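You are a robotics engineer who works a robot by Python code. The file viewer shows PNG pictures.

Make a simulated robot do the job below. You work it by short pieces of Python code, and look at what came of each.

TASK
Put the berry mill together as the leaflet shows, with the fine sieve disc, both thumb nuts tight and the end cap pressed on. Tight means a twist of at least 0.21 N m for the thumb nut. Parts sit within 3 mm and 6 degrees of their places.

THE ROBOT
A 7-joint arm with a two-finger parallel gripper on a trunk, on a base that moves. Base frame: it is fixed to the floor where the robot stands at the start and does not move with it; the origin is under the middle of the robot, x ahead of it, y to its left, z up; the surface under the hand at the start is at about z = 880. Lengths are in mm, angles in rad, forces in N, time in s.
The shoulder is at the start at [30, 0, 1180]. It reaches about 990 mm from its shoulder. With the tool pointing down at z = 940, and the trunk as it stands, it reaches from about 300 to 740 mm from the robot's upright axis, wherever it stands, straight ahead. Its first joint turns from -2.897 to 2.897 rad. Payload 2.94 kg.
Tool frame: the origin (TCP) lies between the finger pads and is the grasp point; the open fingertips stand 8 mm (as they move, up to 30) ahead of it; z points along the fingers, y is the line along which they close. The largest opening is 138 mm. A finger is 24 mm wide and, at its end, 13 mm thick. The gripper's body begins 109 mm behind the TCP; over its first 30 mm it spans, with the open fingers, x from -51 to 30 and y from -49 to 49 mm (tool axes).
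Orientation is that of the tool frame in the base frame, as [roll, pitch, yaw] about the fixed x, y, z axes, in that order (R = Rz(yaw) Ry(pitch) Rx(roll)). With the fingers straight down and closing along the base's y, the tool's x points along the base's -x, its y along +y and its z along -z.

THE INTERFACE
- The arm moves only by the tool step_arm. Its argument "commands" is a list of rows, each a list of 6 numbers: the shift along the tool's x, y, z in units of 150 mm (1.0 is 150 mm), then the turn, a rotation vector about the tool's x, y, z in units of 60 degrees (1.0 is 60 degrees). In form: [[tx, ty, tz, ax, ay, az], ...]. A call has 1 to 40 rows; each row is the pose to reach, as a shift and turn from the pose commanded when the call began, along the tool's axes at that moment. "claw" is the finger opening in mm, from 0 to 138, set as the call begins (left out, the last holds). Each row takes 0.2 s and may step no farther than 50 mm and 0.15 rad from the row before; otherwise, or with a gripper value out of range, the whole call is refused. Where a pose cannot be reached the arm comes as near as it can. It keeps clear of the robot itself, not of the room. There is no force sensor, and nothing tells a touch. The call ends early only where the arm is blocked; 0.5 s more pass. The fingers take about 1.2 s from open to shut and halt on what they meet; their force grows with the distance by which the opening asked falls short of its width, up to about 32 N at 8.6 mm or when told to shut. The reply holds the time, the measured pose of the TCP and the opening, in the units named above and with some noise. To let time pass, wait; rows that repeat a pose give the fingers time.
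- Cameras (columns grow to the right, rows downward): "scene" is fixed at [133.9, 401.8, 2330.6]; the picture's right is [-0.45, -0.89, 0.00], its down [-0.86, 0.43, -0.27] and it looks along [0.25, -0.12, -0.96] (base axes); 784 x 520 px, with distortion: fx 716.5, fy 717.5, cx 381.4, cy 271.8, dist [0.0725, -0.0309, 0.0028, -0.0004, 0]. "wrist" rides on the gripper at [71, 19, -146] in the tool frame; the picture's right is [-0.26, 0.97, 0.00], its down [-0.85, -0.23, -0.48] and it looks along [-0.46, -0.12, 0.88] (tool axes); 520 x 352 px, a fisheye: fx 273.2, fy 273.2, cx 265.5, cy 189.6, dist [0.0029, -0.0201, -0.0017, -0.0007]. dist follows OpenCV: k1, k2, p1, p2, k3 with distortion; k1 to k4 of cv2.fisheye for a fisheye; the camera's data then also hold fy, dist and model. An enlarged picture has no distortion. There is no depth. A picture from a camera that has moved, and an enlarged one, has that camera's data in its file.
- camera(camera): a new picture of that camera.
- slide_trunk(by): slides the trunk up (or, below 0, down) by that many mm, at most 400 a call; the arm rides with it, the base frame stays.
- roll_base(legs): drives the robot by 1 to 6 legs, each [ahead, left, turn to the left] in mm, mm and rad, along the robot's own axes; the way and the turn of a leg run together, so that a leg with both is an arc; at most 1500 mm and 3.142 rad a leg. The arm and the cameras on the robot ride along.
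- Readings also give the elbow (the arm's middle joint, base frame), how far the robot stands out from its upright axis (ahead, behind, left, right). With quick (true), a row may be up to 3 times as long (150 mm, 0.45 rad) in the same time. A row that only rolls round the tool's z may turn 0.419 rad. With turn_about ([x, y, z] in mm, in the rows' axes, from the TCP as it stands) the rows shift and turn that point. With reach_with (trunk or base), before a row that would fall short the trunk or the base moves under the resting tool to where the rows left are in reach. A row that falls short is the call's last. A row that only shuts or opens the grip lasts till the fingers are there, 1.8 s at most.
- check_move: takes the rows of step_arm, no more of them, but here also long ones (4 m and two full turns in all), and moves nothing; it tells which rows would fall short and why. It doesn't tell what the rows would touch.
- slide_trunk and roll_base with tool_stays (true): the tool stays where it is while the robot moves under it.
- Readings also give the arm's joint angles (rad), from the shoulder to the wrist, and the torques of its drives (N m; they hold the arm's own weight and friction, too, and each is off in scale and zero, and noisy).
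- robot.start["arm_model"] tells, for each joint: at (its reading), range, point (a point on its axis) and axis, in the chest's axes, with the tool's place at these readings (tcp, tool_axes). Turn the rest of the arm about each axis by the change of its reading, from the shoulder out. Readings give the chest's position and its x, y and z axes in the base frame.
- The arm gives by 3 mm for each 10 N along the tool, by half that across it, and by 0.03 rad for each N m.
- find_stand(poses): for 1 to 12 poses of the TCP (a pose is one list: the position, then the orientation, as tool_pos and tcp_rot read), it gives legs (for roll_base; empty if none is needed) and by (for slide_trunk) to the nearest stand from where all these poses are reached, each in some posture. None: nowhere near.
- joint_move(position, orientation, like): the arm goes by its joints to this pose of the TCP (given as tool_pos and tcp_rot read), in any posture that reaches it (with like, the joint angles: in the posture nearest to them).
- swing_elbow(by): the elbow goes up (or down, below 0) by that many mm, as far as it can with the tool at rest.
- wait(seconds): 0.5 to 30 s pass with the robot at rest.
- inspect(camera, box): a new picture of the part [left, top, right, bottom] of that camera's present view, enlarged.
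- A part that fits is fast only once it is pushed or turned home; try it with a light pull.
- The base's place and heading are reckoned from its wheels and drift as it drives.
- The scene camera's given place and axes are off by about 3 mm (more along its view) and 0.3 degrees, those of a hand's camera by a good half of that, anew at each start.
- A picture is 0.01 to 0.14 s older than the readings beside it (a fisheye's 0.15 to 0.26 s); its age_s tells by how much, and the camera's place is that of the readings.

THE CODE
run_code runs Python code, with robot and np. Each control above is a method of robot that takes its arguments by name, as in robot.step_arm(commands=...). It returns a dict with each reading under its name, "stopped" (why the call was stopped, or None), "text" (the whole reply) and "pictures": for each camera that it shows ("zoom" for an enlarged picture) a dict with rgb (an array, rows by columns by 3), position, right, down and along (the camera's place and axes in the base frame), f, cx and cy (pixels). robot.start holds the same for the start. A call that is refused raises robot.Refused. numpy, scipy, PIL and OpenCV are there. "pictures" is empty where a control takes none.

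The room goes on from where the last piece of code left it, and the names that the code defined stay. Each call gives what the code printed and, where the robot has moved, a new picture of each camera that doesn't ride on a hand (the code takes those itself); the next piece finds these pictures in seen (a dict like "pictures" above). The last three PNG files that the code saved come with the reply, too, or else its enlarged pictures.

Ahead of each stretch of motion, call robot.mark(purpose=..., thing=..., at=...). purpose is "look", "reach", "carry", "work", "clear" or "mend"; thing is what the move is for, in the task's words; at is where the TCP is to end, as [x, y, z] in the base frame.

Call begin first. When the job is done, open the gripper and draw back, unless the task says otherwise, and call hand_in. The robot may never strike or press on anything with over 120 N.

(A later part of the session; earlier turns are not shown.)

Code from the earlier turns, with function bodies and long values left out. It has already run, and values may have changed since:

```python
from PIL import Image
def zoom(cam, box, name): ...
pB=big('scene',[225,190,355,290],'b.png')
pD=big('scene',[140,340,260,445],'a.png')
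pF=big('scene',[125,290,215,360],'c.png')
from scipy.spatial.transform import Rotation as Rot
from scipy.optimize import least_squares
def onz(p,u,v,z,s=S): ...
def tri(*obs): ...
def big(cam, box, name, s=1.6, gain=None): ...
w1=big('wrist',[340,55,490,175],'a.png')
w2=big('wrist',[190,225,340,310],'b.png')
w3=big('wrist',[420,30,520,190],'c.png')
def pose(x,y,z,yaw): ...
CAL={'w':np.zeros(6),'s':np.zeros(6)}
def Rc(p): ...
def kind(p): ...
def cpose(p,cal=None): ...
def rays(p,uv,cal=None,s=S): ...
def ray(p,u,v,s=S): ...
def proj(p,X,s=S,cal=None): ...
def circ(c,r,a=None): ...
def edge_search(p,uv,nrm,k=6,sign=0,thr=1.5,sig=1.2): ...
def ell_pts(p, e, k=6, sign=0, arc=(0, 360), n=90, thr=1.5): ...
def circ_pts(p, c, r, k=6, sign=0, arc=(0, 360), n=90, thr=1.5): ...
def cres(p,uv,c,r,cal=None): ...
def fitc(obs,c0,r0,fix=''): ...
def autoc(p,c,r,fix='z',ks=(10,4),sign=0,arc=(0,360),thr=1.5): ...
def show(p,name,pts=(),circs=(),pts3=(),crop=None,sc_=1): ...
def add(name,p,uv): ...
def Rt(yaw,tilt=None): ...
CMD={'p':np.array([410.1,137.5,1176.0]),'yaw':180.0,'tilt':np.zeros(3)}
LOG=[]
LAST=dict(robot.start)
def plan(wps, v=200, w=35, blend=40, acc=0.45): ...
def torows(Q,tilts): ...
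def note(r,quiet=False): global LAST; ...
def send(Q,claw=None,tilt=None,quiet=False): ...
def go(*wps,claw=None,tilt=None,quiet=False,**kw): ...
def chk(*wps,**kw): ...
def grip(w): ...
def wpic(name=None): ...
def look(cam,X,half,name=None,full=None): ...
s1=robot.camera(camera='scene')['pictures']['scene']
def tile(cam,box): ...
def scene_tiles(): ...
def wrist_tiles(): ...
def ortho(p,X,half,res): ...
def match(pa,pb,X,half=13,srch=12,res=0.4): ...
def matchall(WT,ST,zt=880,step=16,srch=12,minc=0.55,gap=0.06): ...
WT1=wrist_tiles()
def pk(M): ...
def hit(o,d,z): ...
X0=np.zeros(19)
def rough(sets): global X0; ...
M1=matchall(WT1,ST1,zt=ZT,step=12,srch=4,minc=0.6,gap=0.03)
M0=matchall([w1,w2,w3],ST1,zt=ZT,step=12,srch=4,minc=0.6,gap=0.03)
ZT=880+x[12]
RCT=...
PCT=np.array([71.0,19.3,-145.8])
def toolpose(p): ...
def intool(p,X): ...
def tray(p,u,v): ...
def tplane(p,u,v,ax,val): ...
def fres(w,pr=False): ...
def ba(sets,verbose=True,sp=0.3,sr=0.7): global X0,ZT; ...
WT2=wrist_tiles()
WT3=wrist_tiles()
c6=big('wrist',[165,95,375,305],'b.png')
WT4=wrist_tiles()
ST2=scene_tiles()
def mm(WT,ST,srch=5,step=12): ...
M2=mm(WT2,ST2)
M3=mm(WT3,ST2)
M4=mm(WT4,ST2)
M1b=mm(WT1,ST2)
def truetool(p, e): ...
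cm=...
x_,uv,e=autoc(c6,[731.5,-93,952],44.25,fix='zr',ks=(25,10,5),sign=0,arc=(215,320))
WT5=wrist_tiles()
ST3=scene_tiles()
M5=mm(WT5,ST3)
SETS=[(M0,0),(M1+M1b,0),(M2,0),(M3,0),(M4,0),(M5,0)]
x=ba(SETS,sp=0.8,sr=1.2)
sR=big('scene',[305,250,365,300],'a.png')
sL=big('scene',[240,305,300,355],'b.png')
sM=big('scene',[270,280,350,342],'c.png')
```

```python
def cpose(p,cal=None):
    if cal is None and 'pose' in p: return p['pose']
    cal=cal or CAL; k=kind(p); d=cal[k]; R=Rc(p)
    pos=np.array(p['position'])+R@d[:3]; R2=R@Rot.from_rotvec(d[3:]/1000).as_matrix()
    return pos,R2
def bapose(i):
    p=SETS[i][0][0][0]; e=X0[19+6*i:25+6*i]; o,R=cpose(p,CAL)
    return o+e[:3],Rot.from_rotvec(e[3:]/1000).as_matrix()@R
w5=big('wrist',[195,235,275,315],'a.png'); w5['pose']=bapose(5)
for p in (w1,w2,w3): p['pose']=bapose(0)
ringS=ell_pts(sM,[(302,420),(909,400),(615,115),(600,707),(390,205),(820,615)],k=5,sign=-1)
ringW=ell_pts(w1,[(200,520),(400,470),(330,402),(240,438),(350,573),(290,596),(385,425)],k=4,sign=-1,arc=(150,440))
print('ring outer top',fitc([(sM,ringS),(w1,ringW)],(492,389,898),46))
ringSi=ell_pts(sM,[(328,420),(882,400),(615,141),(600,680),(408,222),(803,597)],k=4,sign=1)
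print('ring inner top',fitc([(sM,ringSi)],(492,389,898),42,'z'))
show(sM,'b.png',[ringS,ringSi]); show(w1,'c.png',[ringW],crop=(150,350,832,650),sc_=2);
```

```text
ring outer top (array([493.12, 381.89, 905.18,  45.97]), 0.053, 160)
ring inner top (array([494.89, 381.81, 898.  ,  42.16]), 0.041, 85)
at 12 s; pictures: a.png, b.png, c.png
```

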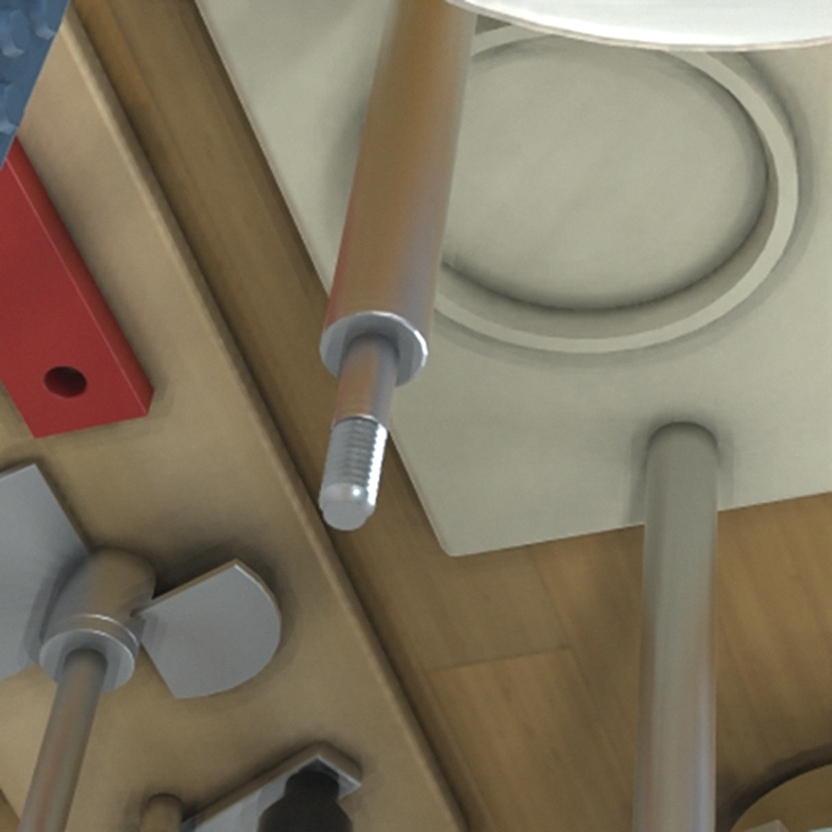

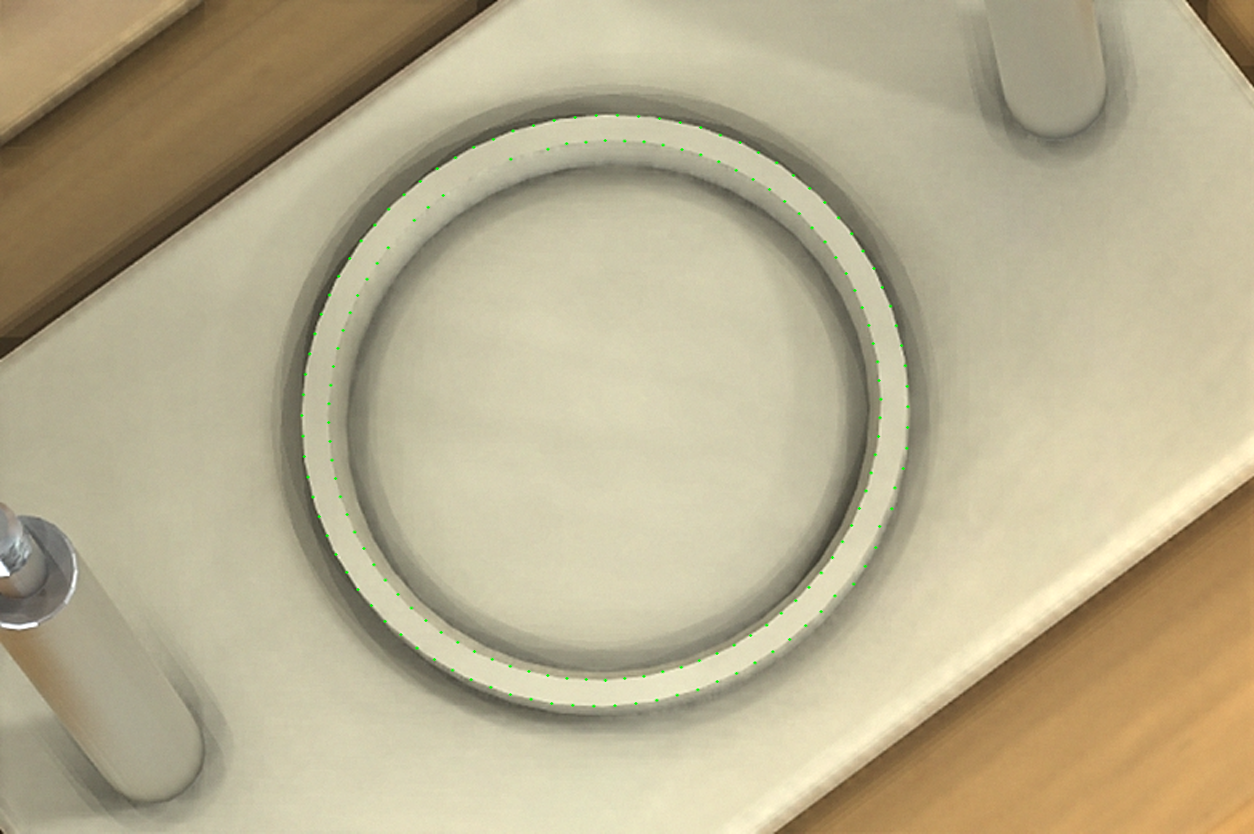

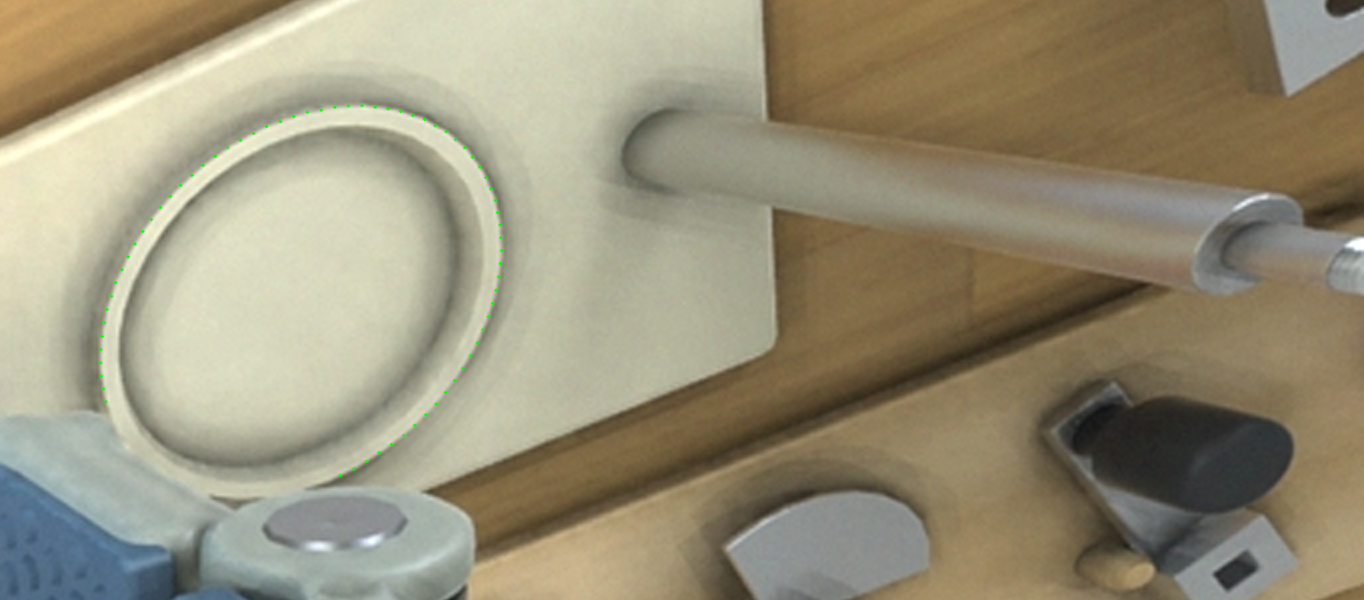

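```python
print('R top',tri((sR,672,240),(w5,345,514)),'R shoulder',tri((sR,687,319),(w5,374,350)))
print('L shoulder',tri((sL,538,293),(w1,775,472)),'L top',tri((sL,497,236),(w3,513,705)))
print('L foot',tri((sL,700,515),(w5,682,448),(w1,486,426)))
print('stand corner',tri((sL,250,235),(w5,450,557),(w1,538,522)))
for nm,p,e,z in(('R',sR,[(617,315),(757,319),(687,386),(640,370),(735,365),(730,266)],1032),('L',sL,[(467,295),(609,295),(538,365),(490,345),(590,343),(560,227)],1032)):
    uv=ell_pts(p,e,k=3,arc=(0,180)); print(nm,fitc([(p,uv)],onz(p,*np.mean(e,0),z),8,'z'))
print('bridge hole L',tri((pB,374,683),(w5,66,381)))
robot.mark(purpose='carry',thing='cup',at=[492,384,1150])
r=robot.roll_base(legs=[[50,284,0]]); print(r['text'])
W6=wpic('a.png'); print(toolpose(W6))
```

```text
R top (array([ 508.87,  298.03, 1058.92]), [0.16, 0.16]) R shoulder (array([ 508.69,  298.19, 1028.67]), [0.0, 0.0])
L shoulder (array([ 477.32,  465.2 , 1029.95]), [0.0, 0.0]) L top (array([ 476.69,  465.26, 1059.18]), [0.73, 0.73])
L foot (array([478.18, 465.69, 900.06]), [0.77, 1.45, 2.05])
stand corner (array([535.05, 500.46, 896.76]), [0.27, 0.17, 0.2])
R (array([ 508.  ,  298.5 , 1032.  ,    7.87]), 0.043, 45)
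L (array([ 476.64,  465.16, 1032.  ,    7.86]), 0.037, 44)
bridge hole L (array([614.47, 437.38, 897.46]), [0.11, 0.11])
t: 15.6
tool_pos: [490.1, 382.0, 1149.6]
tcp_rot: [-3.14, 0.005, -1.367]
width: 86.5
joint angles: [-0.154, 0.155, 0.089, 1.829, -0.012, 1.155, -1.525]
joint torques: [0.3, -16.35, -0.58, -8.01, -0.01, -0.17, 0.0]
elbow: [167.3, 299.5, 1532.6]
trunk travel left (down, up): [-400.0, 53.0]
robot x, y, heading: [49.0, 282.8, 0.006]
stands out: [508.0, 283.0, 283.0, 283.0]
chest position: [47.8, 282.5, 1179.1]
chest axes: [[1.0, 0.0031, -0.0001], [-0.0031, 1.0, 0.0003], [0.0001, -0.0003, 1.0]]
(array([ 490.78,  382.53, 1150.45]), array([[ 0.2 , -0.98,  0.  ],
       [-0.98, -0.2 ,  0.  ],
       [-0.  , -0.  , -1.  ]]))
at 16 s; pictures: scene, a.png
```

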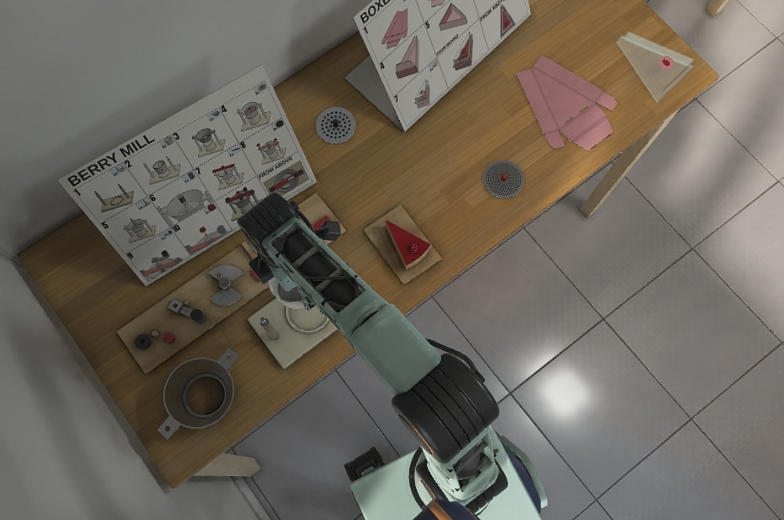

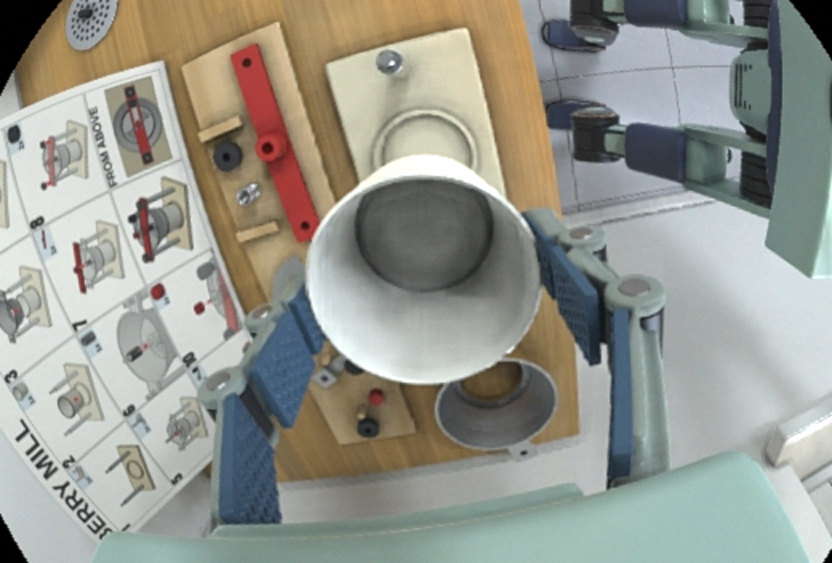

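```python
REF=ST3
FR={'t':np.zeros(3),'a':0.0}   # readings -> floor
def mount():
    w=CAL['w']; return PCT+RCT@w[:3],RCT@Rot.from_rotvec(w[3:]/1000).as_matrix()
def cam2tool(o,R):
    pm,Rm=mount(); Rt_=R@Rm.T; return o-Rt_@pm,Rt_
def tool2cam(O,R):
    pm,Rm=mount(); return O+R@pm,R@Rm
def readpose(p):
    o,R=cpose(p,CAL); Z=Rot.from_rotvec([0,0,FR['a']]).as_matrix(); c=np.array([490,380,0.])
    return Z@(o-c)+c+FR['t'],Z@R
def solve_pose(M,o,R,sp,sr):
    dw=pk(M)['dw']; B=np.array([onz(m[2],*m[3],ZT) for m in M])
    def res(e):
        d=Rot.from_rotvec(e[3:]/1000).apply(dw@R.T); return (hit(o+e[:3],d,ZT)-B)[:,:2]
    e=np.zeros(6); e[:2]=-np.median(res(e),0)
    for sc_ in (1.5,0.5,0.25):
        def f(e):
            r=res(e)/sc_; q=(r**2).sum(1)+1e-12; r=r*np.sqrt(np.log1p(q)/q)[:,None]
            return np.r_[r.ravel(),e[:3]/sp,e[3:]/sr]
        s=least_squares(f,e); e=s.x
    d=np.linalg.norm(res(e),axis=1); sd=np.sqrt(np.diag(np.linalg.inv(s.jac.T@s.jac)))
    return o+e[:3],Rot.from_rotvec(e[3:]/1000).as_matrix()@R,e,sd,d
STOPS=[]
def locate(srch=5,sp=0.9,sr=1.5,pr=True):
    global POSE,TOOL,WT
    WT=wrist_tiles(); o0,R0=readpose(WT[0]); o,R=o0,R0
    for it,(sr_,st) in enumerate(((srch,16),(2.4,10))):
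        for p in WT: p['pose']=(o,R)
        M=mm(WT,REF,srch=sr_,step=st)
        o,R,e,sd,d=solve_pose(M,o0,R0,sp,sr)
    POSE=(o,R)
    for p in WT: p['pose']=POSE
    TOOL=cam2tool(o,R); STOPS.append(dict(M=M,cmd=dict(CMD),pose=POSE,tool=TOOL))
    if pr:
        print('located: n',len(d),'inl',(d<0.6).sum(),'corr',e,'sd',sd)
        print('   tool',TOOL[0],'tool-cmd',TOOL[0]-CMD['p'],'rot-cmd mrad',(Rot.from_matrix(TOOL[1])*Rt(CMD['yaw'],CMD['tilt']).inv()).as_rotvec()*1000)
    return TOOL
def wz(X,half,name=None,gain=None):
    W=dict(W6); W['pose']=POSE
    u,v=proj(W,X,s=1)[0]; u=np.clip(u,half,520-half); v=np.clip(v,half,352-half)
    p=big('wrist',[round(u-half),round(v-half),round(u+half),round(v+half)],name,gain=gain); p['pose']=POSE; return p
def intool(p,X):
    O,R=cam2tool(*cpose(p)); return (np.asarray(X)-O)@R
def tray(p,u,v):
    o,d=ray(p,u,v); O,R=cam2tool(*cpose(p)); return (o-O)@R,d@R
CMD['p']=np.array([492.,383,1150])
locate(srch=14,sp=15,sr=np.array([2,2,20.]))
k1=wz([508.8,298.1,1045],30,'a.png'); k2=wz([640,380,900],62,'b.png'); k3=wz([425,640,930],52,'c.png')
print(proj(k1,[[508.8,298.1,1059],[508.8,298.1,1029]]))
```

```text
located: n 444 inl 385 corr [ 2.4   3.2  -1.32 -0.64 -1.19 -1.95] sd [0.1  0.07 0.05 0.1  0.23 0.06]
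   tool [ 493.49  385.63 1149.09] tool-cmd [ 1.49  2.63 -0.91] rot-cmd mrad [ 1.37 -1.79  1.72]
[[416.23 446.72]
 [448.82 472.37]]
at 16 s; pictures: a.png, b.png, c.png
```

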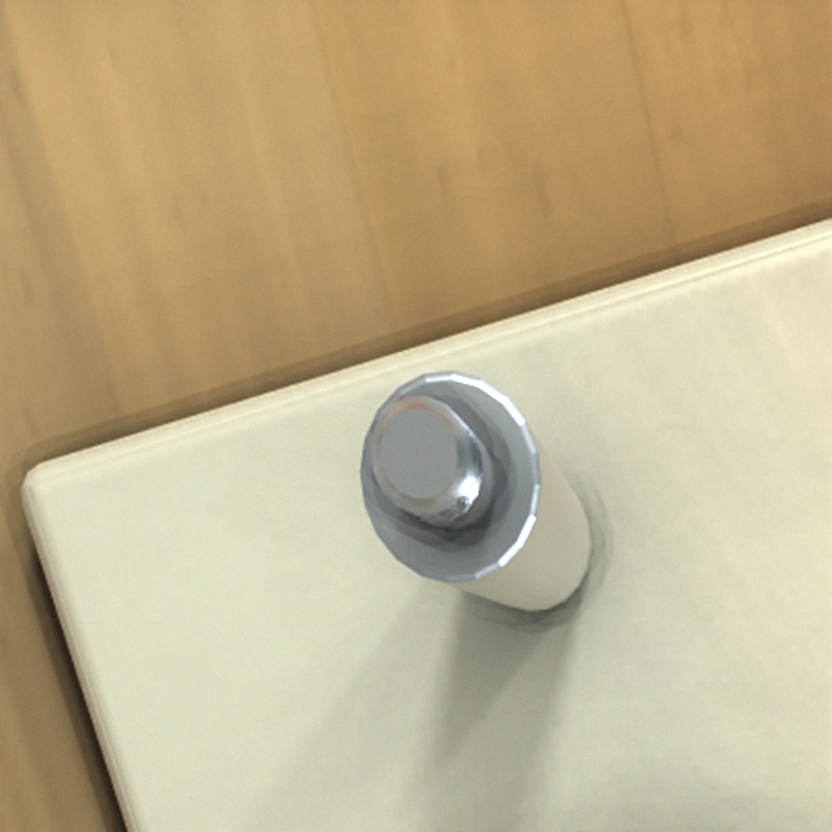

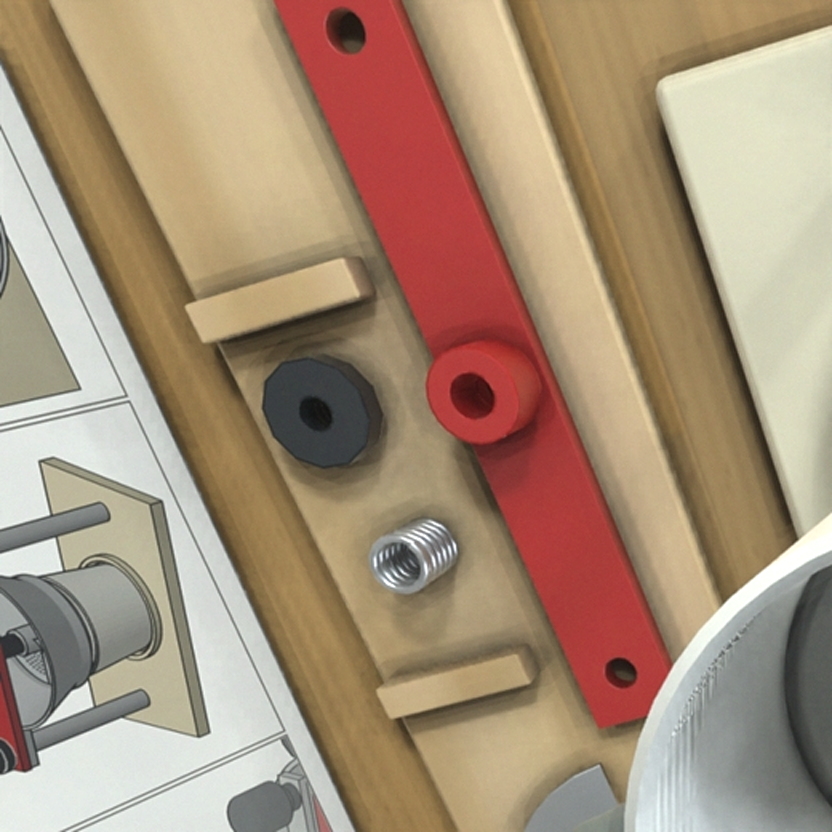

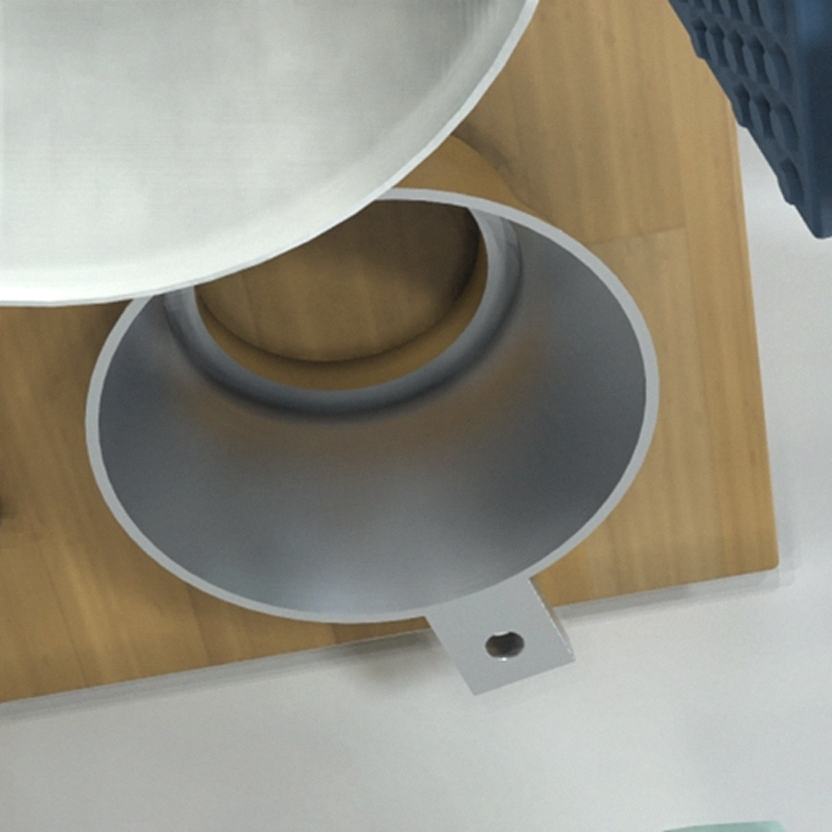

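```python
FR={'t':np.array([2.2,3.0,-0.5]),'a':-0.001}
CMD['p']=TOOL[0].copy(); CMD['yaw']+=0.1
print('nutR',tri((k2,315,412),(pB,550,313)),'spring',tri((k2,399,563),(pB,428,420)))
print('boss',tri((k2,472,396),(pB,637,456)),'holeR',tri((k2,346,31),(pB,912,283)),'holeL',tri((k2,620,673),(pB,374,683)))
print('hopper far',tri((k3,504,645),(pD,372,698)),'near',tri((w3,489,640),(pD,852,142)))
print('R top',tri((sR,672,240),(w5,345,514),(k1,415,449)),'R shoulder',tri((sR,687,319),(w5,374,350),(k1,451,476)))
c7=big('wrist',[165,95,375,305],None); c7['pose']=POSE
x_,uv,e=autoc(c7,TOOL[0]+[0,0,3.5],44.25,fix='r',ks=(12,5),arc=(215,480)); print('cup in tool',intool(c7,x_[:3]),e)
C=np.array([493.0,381.8])
robot.mark(purpose='carry',thing='cup',at=[493,381.8,964])
r=go((*C,1100,281.5),(*C,985,281.5),(*C,964,281.5,35),v=170)
locate(); W=wpic('a.png')
c8=big('wrist',[165,75,375,285],'b.png'); c8['pose']=POSE
x_,uv,e=autoc(c8,TOOL[0]+[0,0,3.5],44.25,fix='r',ks=(12,5),arc=(215,480)); print('cup',x_,'in tool',intool(c8,x_[:3]),e)
```

```text
nutR (array([682.24, 357.36, 901.95]), [0.04, 0.04]) spring (array([665.43, 396.91, 913.7 ]), [0.29, 0.29])
boss (array([631.64, 354.21, 918.78]), [0.1, 0.1]) holeR (array([651.48, 270.75, 892.54]), [0.18, 0.18]) holeL (array([614.35, 437.35, 898.28]), [0.03, 0.03])
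hopper far (array([396.79, 713.87, 946.23]), [0.09, 0.09]) near (array([467.16, 558.92, 947.06]), [0.32, 0.32])
R top (array([ 508.91,  298.13, 1058.83]), [0.18, 0.17, 0.1]) R shoulder (array([ 508.7 ,  298.27, 1028.6 ]), [0.09, 0.02, 0.1])
cup in tool [-0.77 -0.29 -1.65] 0.055
t 17.8 stop None cmd [493.  381.8 964. ] 281.5 | pos-cmd [-2.8 -1.   2. ] rot err mrad [ 5. -1.  3.] w 86.5
   q [-0.155, 0.431, 0.086, 2.053, -0.054, 0.658, -1.497] tau [-0.15, -16.86, -0.5, -5.44, -0.22, 0.14, 0.12]
located: n 161 inl 148 corr [ 1.3  -2.8   1.07  1.69  0.4  -1.19] sd [0.12 0.12 0.06 0.4  0.45 0.14]
   tool [492.97 381.52 966.22] tool-cmd [-0.03 -0.28  2.22] rot-cmd mrad [ 3.31 -2.48  2.3 ]
cup [493.03 382.41 967.53  44.25] in tool [-0.86 -0.24 -1.31] 0.11
at 18 s; pictures: scene, a.png, b.png
```

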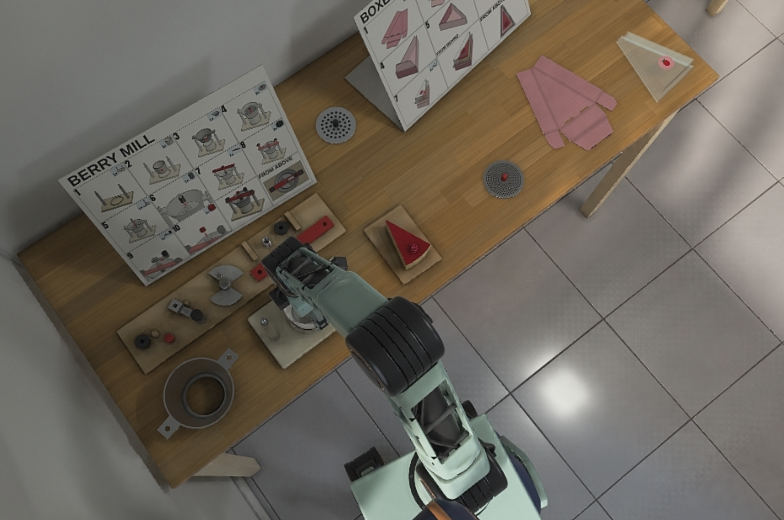

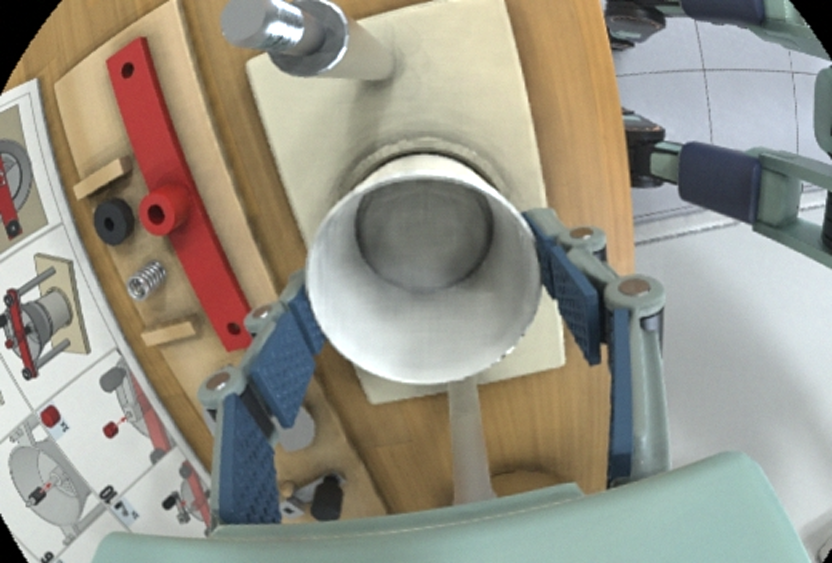

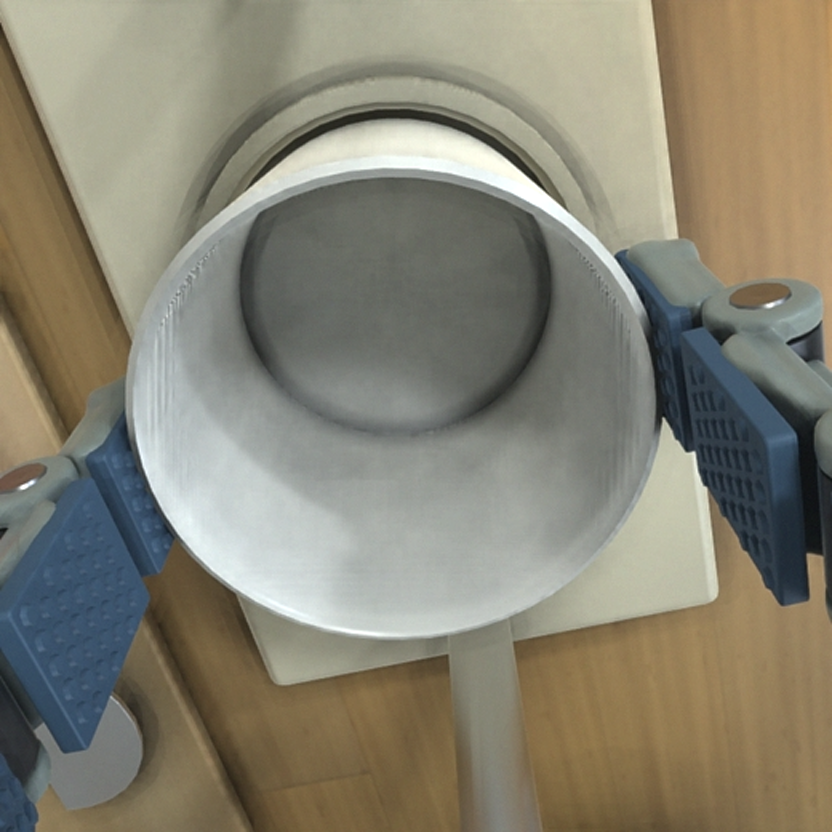

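```python
m1=wz([645,350,900],85,'a.png')
m2=wz([600,560,900],60,'b.png')
hS=ell_pts(pD,[(337,440),(895,400),(630,140),(600,700),(420,228),(810,610)],k=5,sign=-1)
hW=ell_pts(k3,[(86,420),(659,385),(410,188),(350,623),(130,300),(590,248),(600,522),(170,565)],k=4,arc=(-80,200))
hop=fitc([(pD,hS),(k3,hW)],(432,636,946),64); print('rim outer',hop)
hSi=ell_pts(pD,[(350,440),(881,400),(630,153),(600,687),(429,238),(800,601)],k=4,sign=1)
print('rim inner',fitc([(pD,hSi)],hop[0][:3],62,'z'))
lS=ell_pts(pD,[(515,450),(820,430),(675,289),(655,594),(560,335),(775,550)],k=4,sign=1)
lW=ell_pts(k3,[(195,290),(245,365),(330,390),(420,368),(480,290),(475,215),(330,140)],k=4,sign=1,arc=(-20,170))
print('ledge inner',fitc([(pD,lS),(k3,lW)],(432,636,890),36))
show(k3,'c.png',[hW,lW]);
```

```text
rim outer (array([432.07, 636.3 , 946.54,  67.01]), 0.044, 148)
rim inner (array([432.11, 636.3 , 946.54,  64.  ]), 0.022, 90)
ledge inner (array([432.09, 636.35, 893.49,  37.95]), 0.064, 134)
at 18 s; pictures: a.png, b.png, c.png
```

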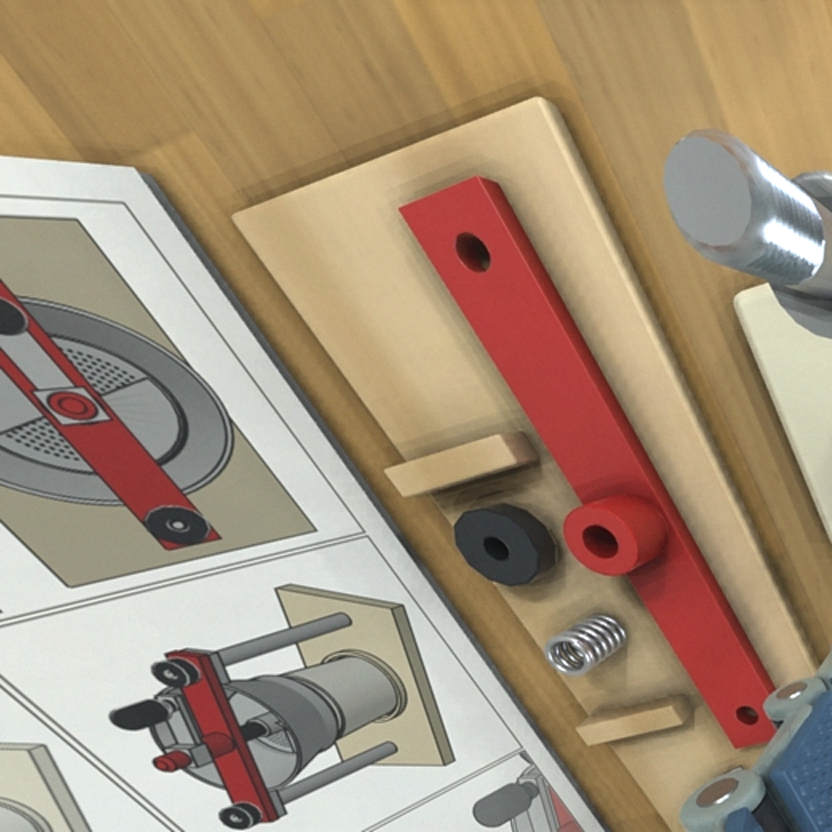

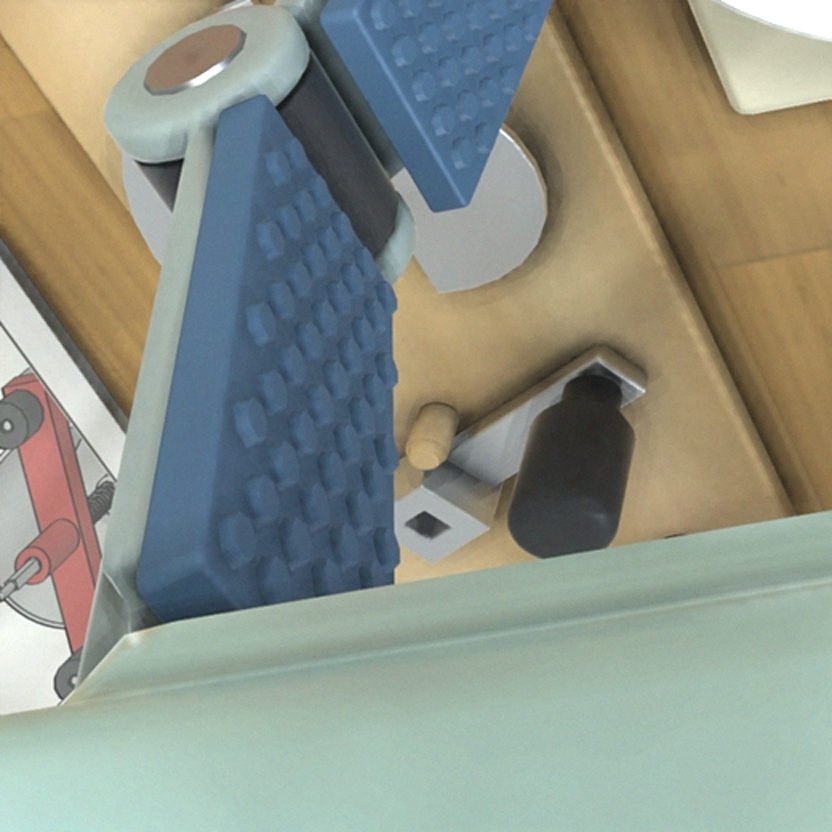

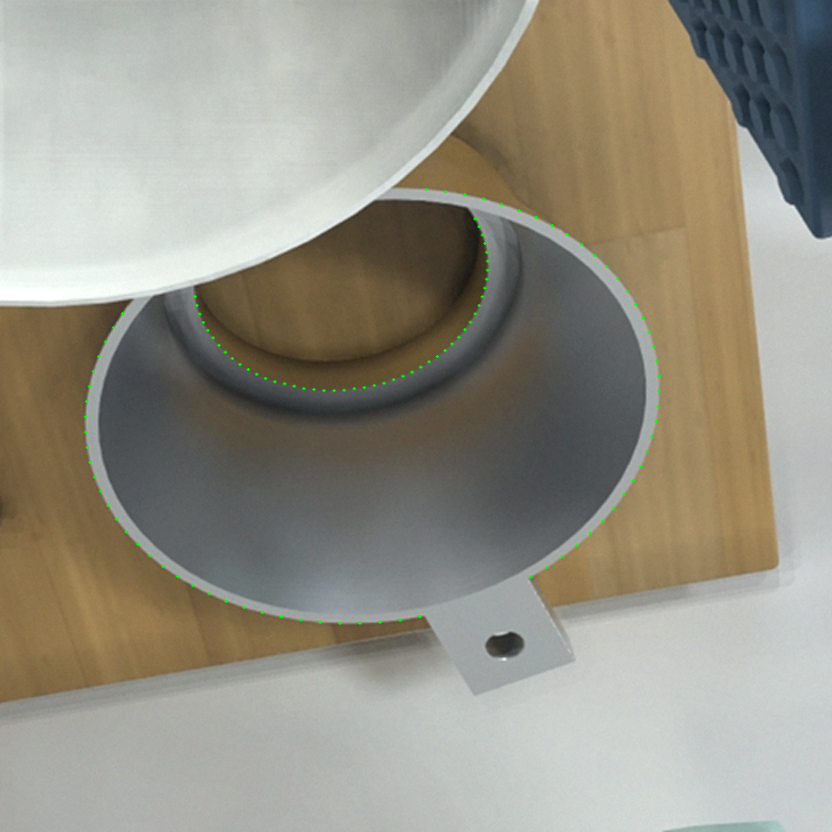

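```python
print('nutR',tri((k2,315,412),(pB,550,313),(m1,496,545)),'spring',tri((k2,399,563),(pB,428,420),(m1,568,653)))
print('boss',tri((k2,472,396),(pB,637,456),(m1,599,541)),'holeR',tri((k2,346,31),(pB,912,283),(m1,473,251)),'holeL',tri((k2,620,673),(pB,374,683),(m1,747,715)))
print('crank hole',tri((pF,682,181),(w1,768,635),(m2,427,525)))
chk((*C,1075,281.5),(440,600,1075,292),(432,636.3,985,294.4))
robot.mark(purpose='clear',thing='cup',at=[493,382,1075])
r=grip(138)
robot.mark(purpose='reach',thing='hopper',at=[432,636,941])
r=go((*C,1080,281.5),(436,620,1075,293),(432,636.3,980,294.4),blend=70)
locate(); W=wpic('a.png')
h1=wz([432,636,946],135,'b.png')
sM2=big('scene',[270,270,350,342],'c.png')
```

```text
nutR (array([682.24, 357.07, 902.24]), [0.33, 0.28, 0.6]) spring (array([666.02, 396.89, 912.45]), [0.49, 0.17, 0.34])
boss (array([631.9 , 354.07, 918.3 ]), [0.27, 0.11, 0.36]) holeR (array([649.55, 271.02, 897.5 ]), [0.18, 0.4, 0.45]) holeL (array([614.66, 437.44, 897.35]), [0.19, 0.08, 0.12])
crank hole (array([625.66, 618.99, 903.7 ]), [0.35, 0.05, 0.3])
every row is in reach
t 18.8 stop None cmd [493.  381.8 964. ] 281.5 | pos-cmd [-3.1 -1.3  0.1] rot err mrad [ 5. -1.  3.] w 138.1
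   q [-0.154, 0.433, 0.086, 2.053, -0.054, 0.658, -1.497] tau [0.19, -18.11, -0.25, -5.21, -0.28, -0.13, 0.07]
t 21.9 stop None cmd [432.  636.3 980. ] 294.4 | pos-cmd [-4.6 -3.2  1.6] rot err mrad [ 4. -4. -2.] w 138.1
   q [-0.6, 0.564, 0.239, 1.78, -0.176, 0.815, -1.066] tau [0.8, -22.51, 0.76, -6.38, -0.11, -0.17, -0.04]
located: n 237 inl 202 corr [ 0.67 -1.83  0.86 -1.62  1.02  0.  ] sd [0.08 0.11 0.06 0.38 0.27 0.11]
   tool [432.48 636.04 980.95] tool-cmd [ 0.48 -0.26  0.95] rot-cmd mrad [ 0.24 -3.26 -4.2 ]
at 22 s; pictures: scene, a.png, b.png, c.png
```

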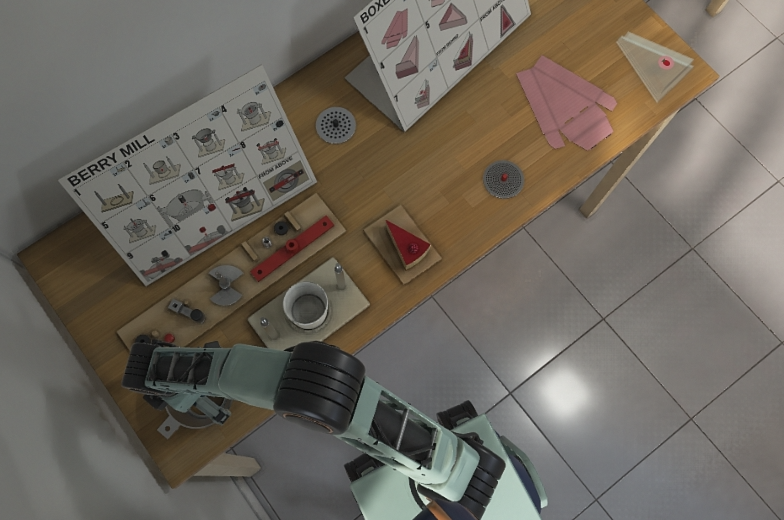

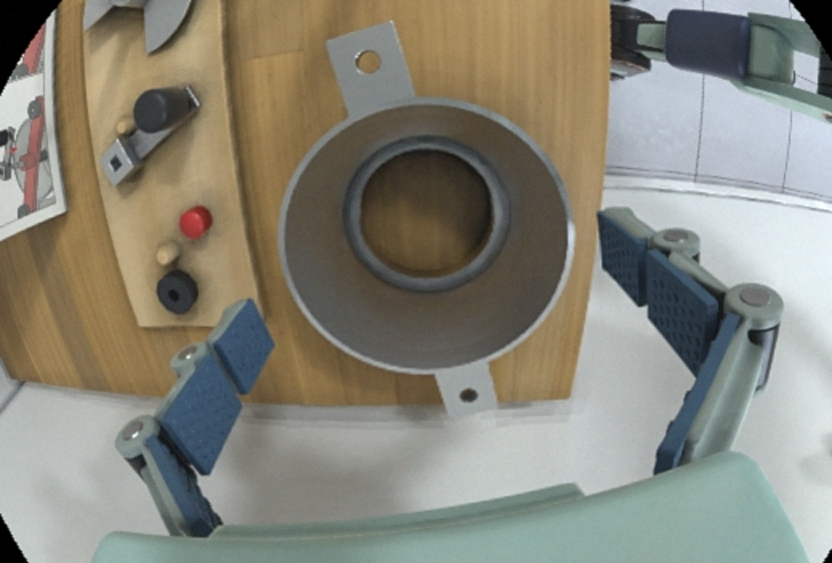

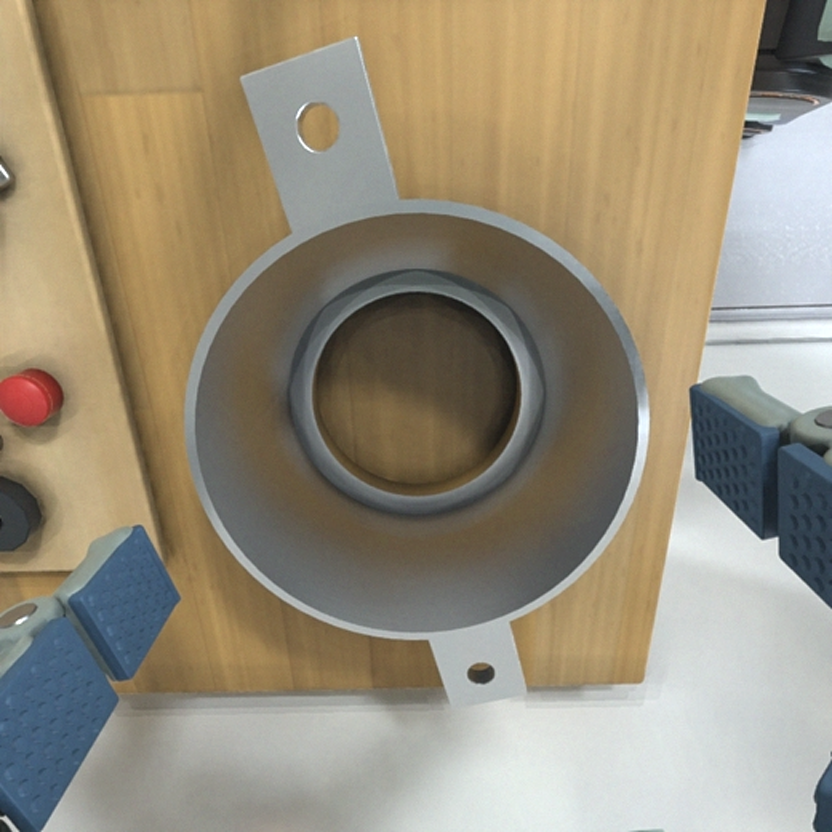

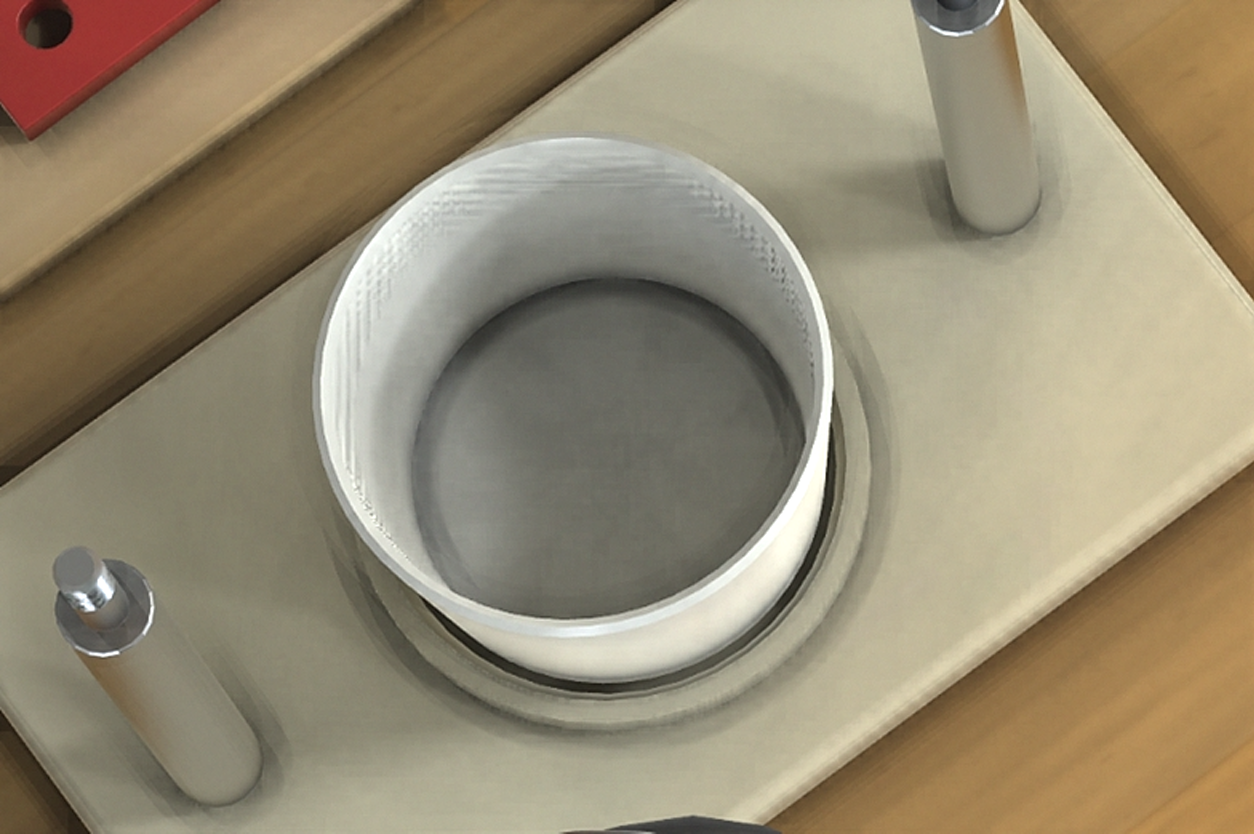

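```python
x_,uv,e=autoc(h1,hop[0][:3],67,fix='',ks=(4,2.5),sign=0); print('rim',x_,e,intool(h1,x_[:3]))
hn=wz([467.2,558.9,946.5],30,None); hf=wz([396.8,713.9,946.5],30,None)
a1,uv1,e=autoc(hn,[467.2,558.9,946.5],4.8,fix='z',ks=(14,6)); print('near',a1,e)
a2,uv2,e=autoc(hf,[396.8,713.9,946.5],4.8,fix='z',ks=(14,6)); print('far',a2,e)
Image.fromarray(np.hstack([show(hn,None,[uv1]),show(hf,None,[uv2])])).save('a.png')
n1=wz([590,640,905],72,'b.png')
f3=big('wrist',[115,175,185,250],None); f4=big('wrist',[360,120,430,195],None)
Image.fromarray(np.hstack([f3['im'],f4['im']])).save('c.png')
x_,uv,e=autoc(sM2,[493,382,967.5],44.25,fix='z',ks=(6,3),sign=-1,arc=(150,390)); print('cup',x_,e)
```

```text
rim [ 442.53  565.51 1125.19    0.  ] 0.0 [  68.63   19.25 -144.23]
near [467.19 559.02 946.5    4.89] 0.045
far [396.43 713.66 946.5    4.83] 0.023
cup [493.56 381.67 967.5   44.02] 0.033
at 22 s; pictures: a.png, b.png, c.png
```

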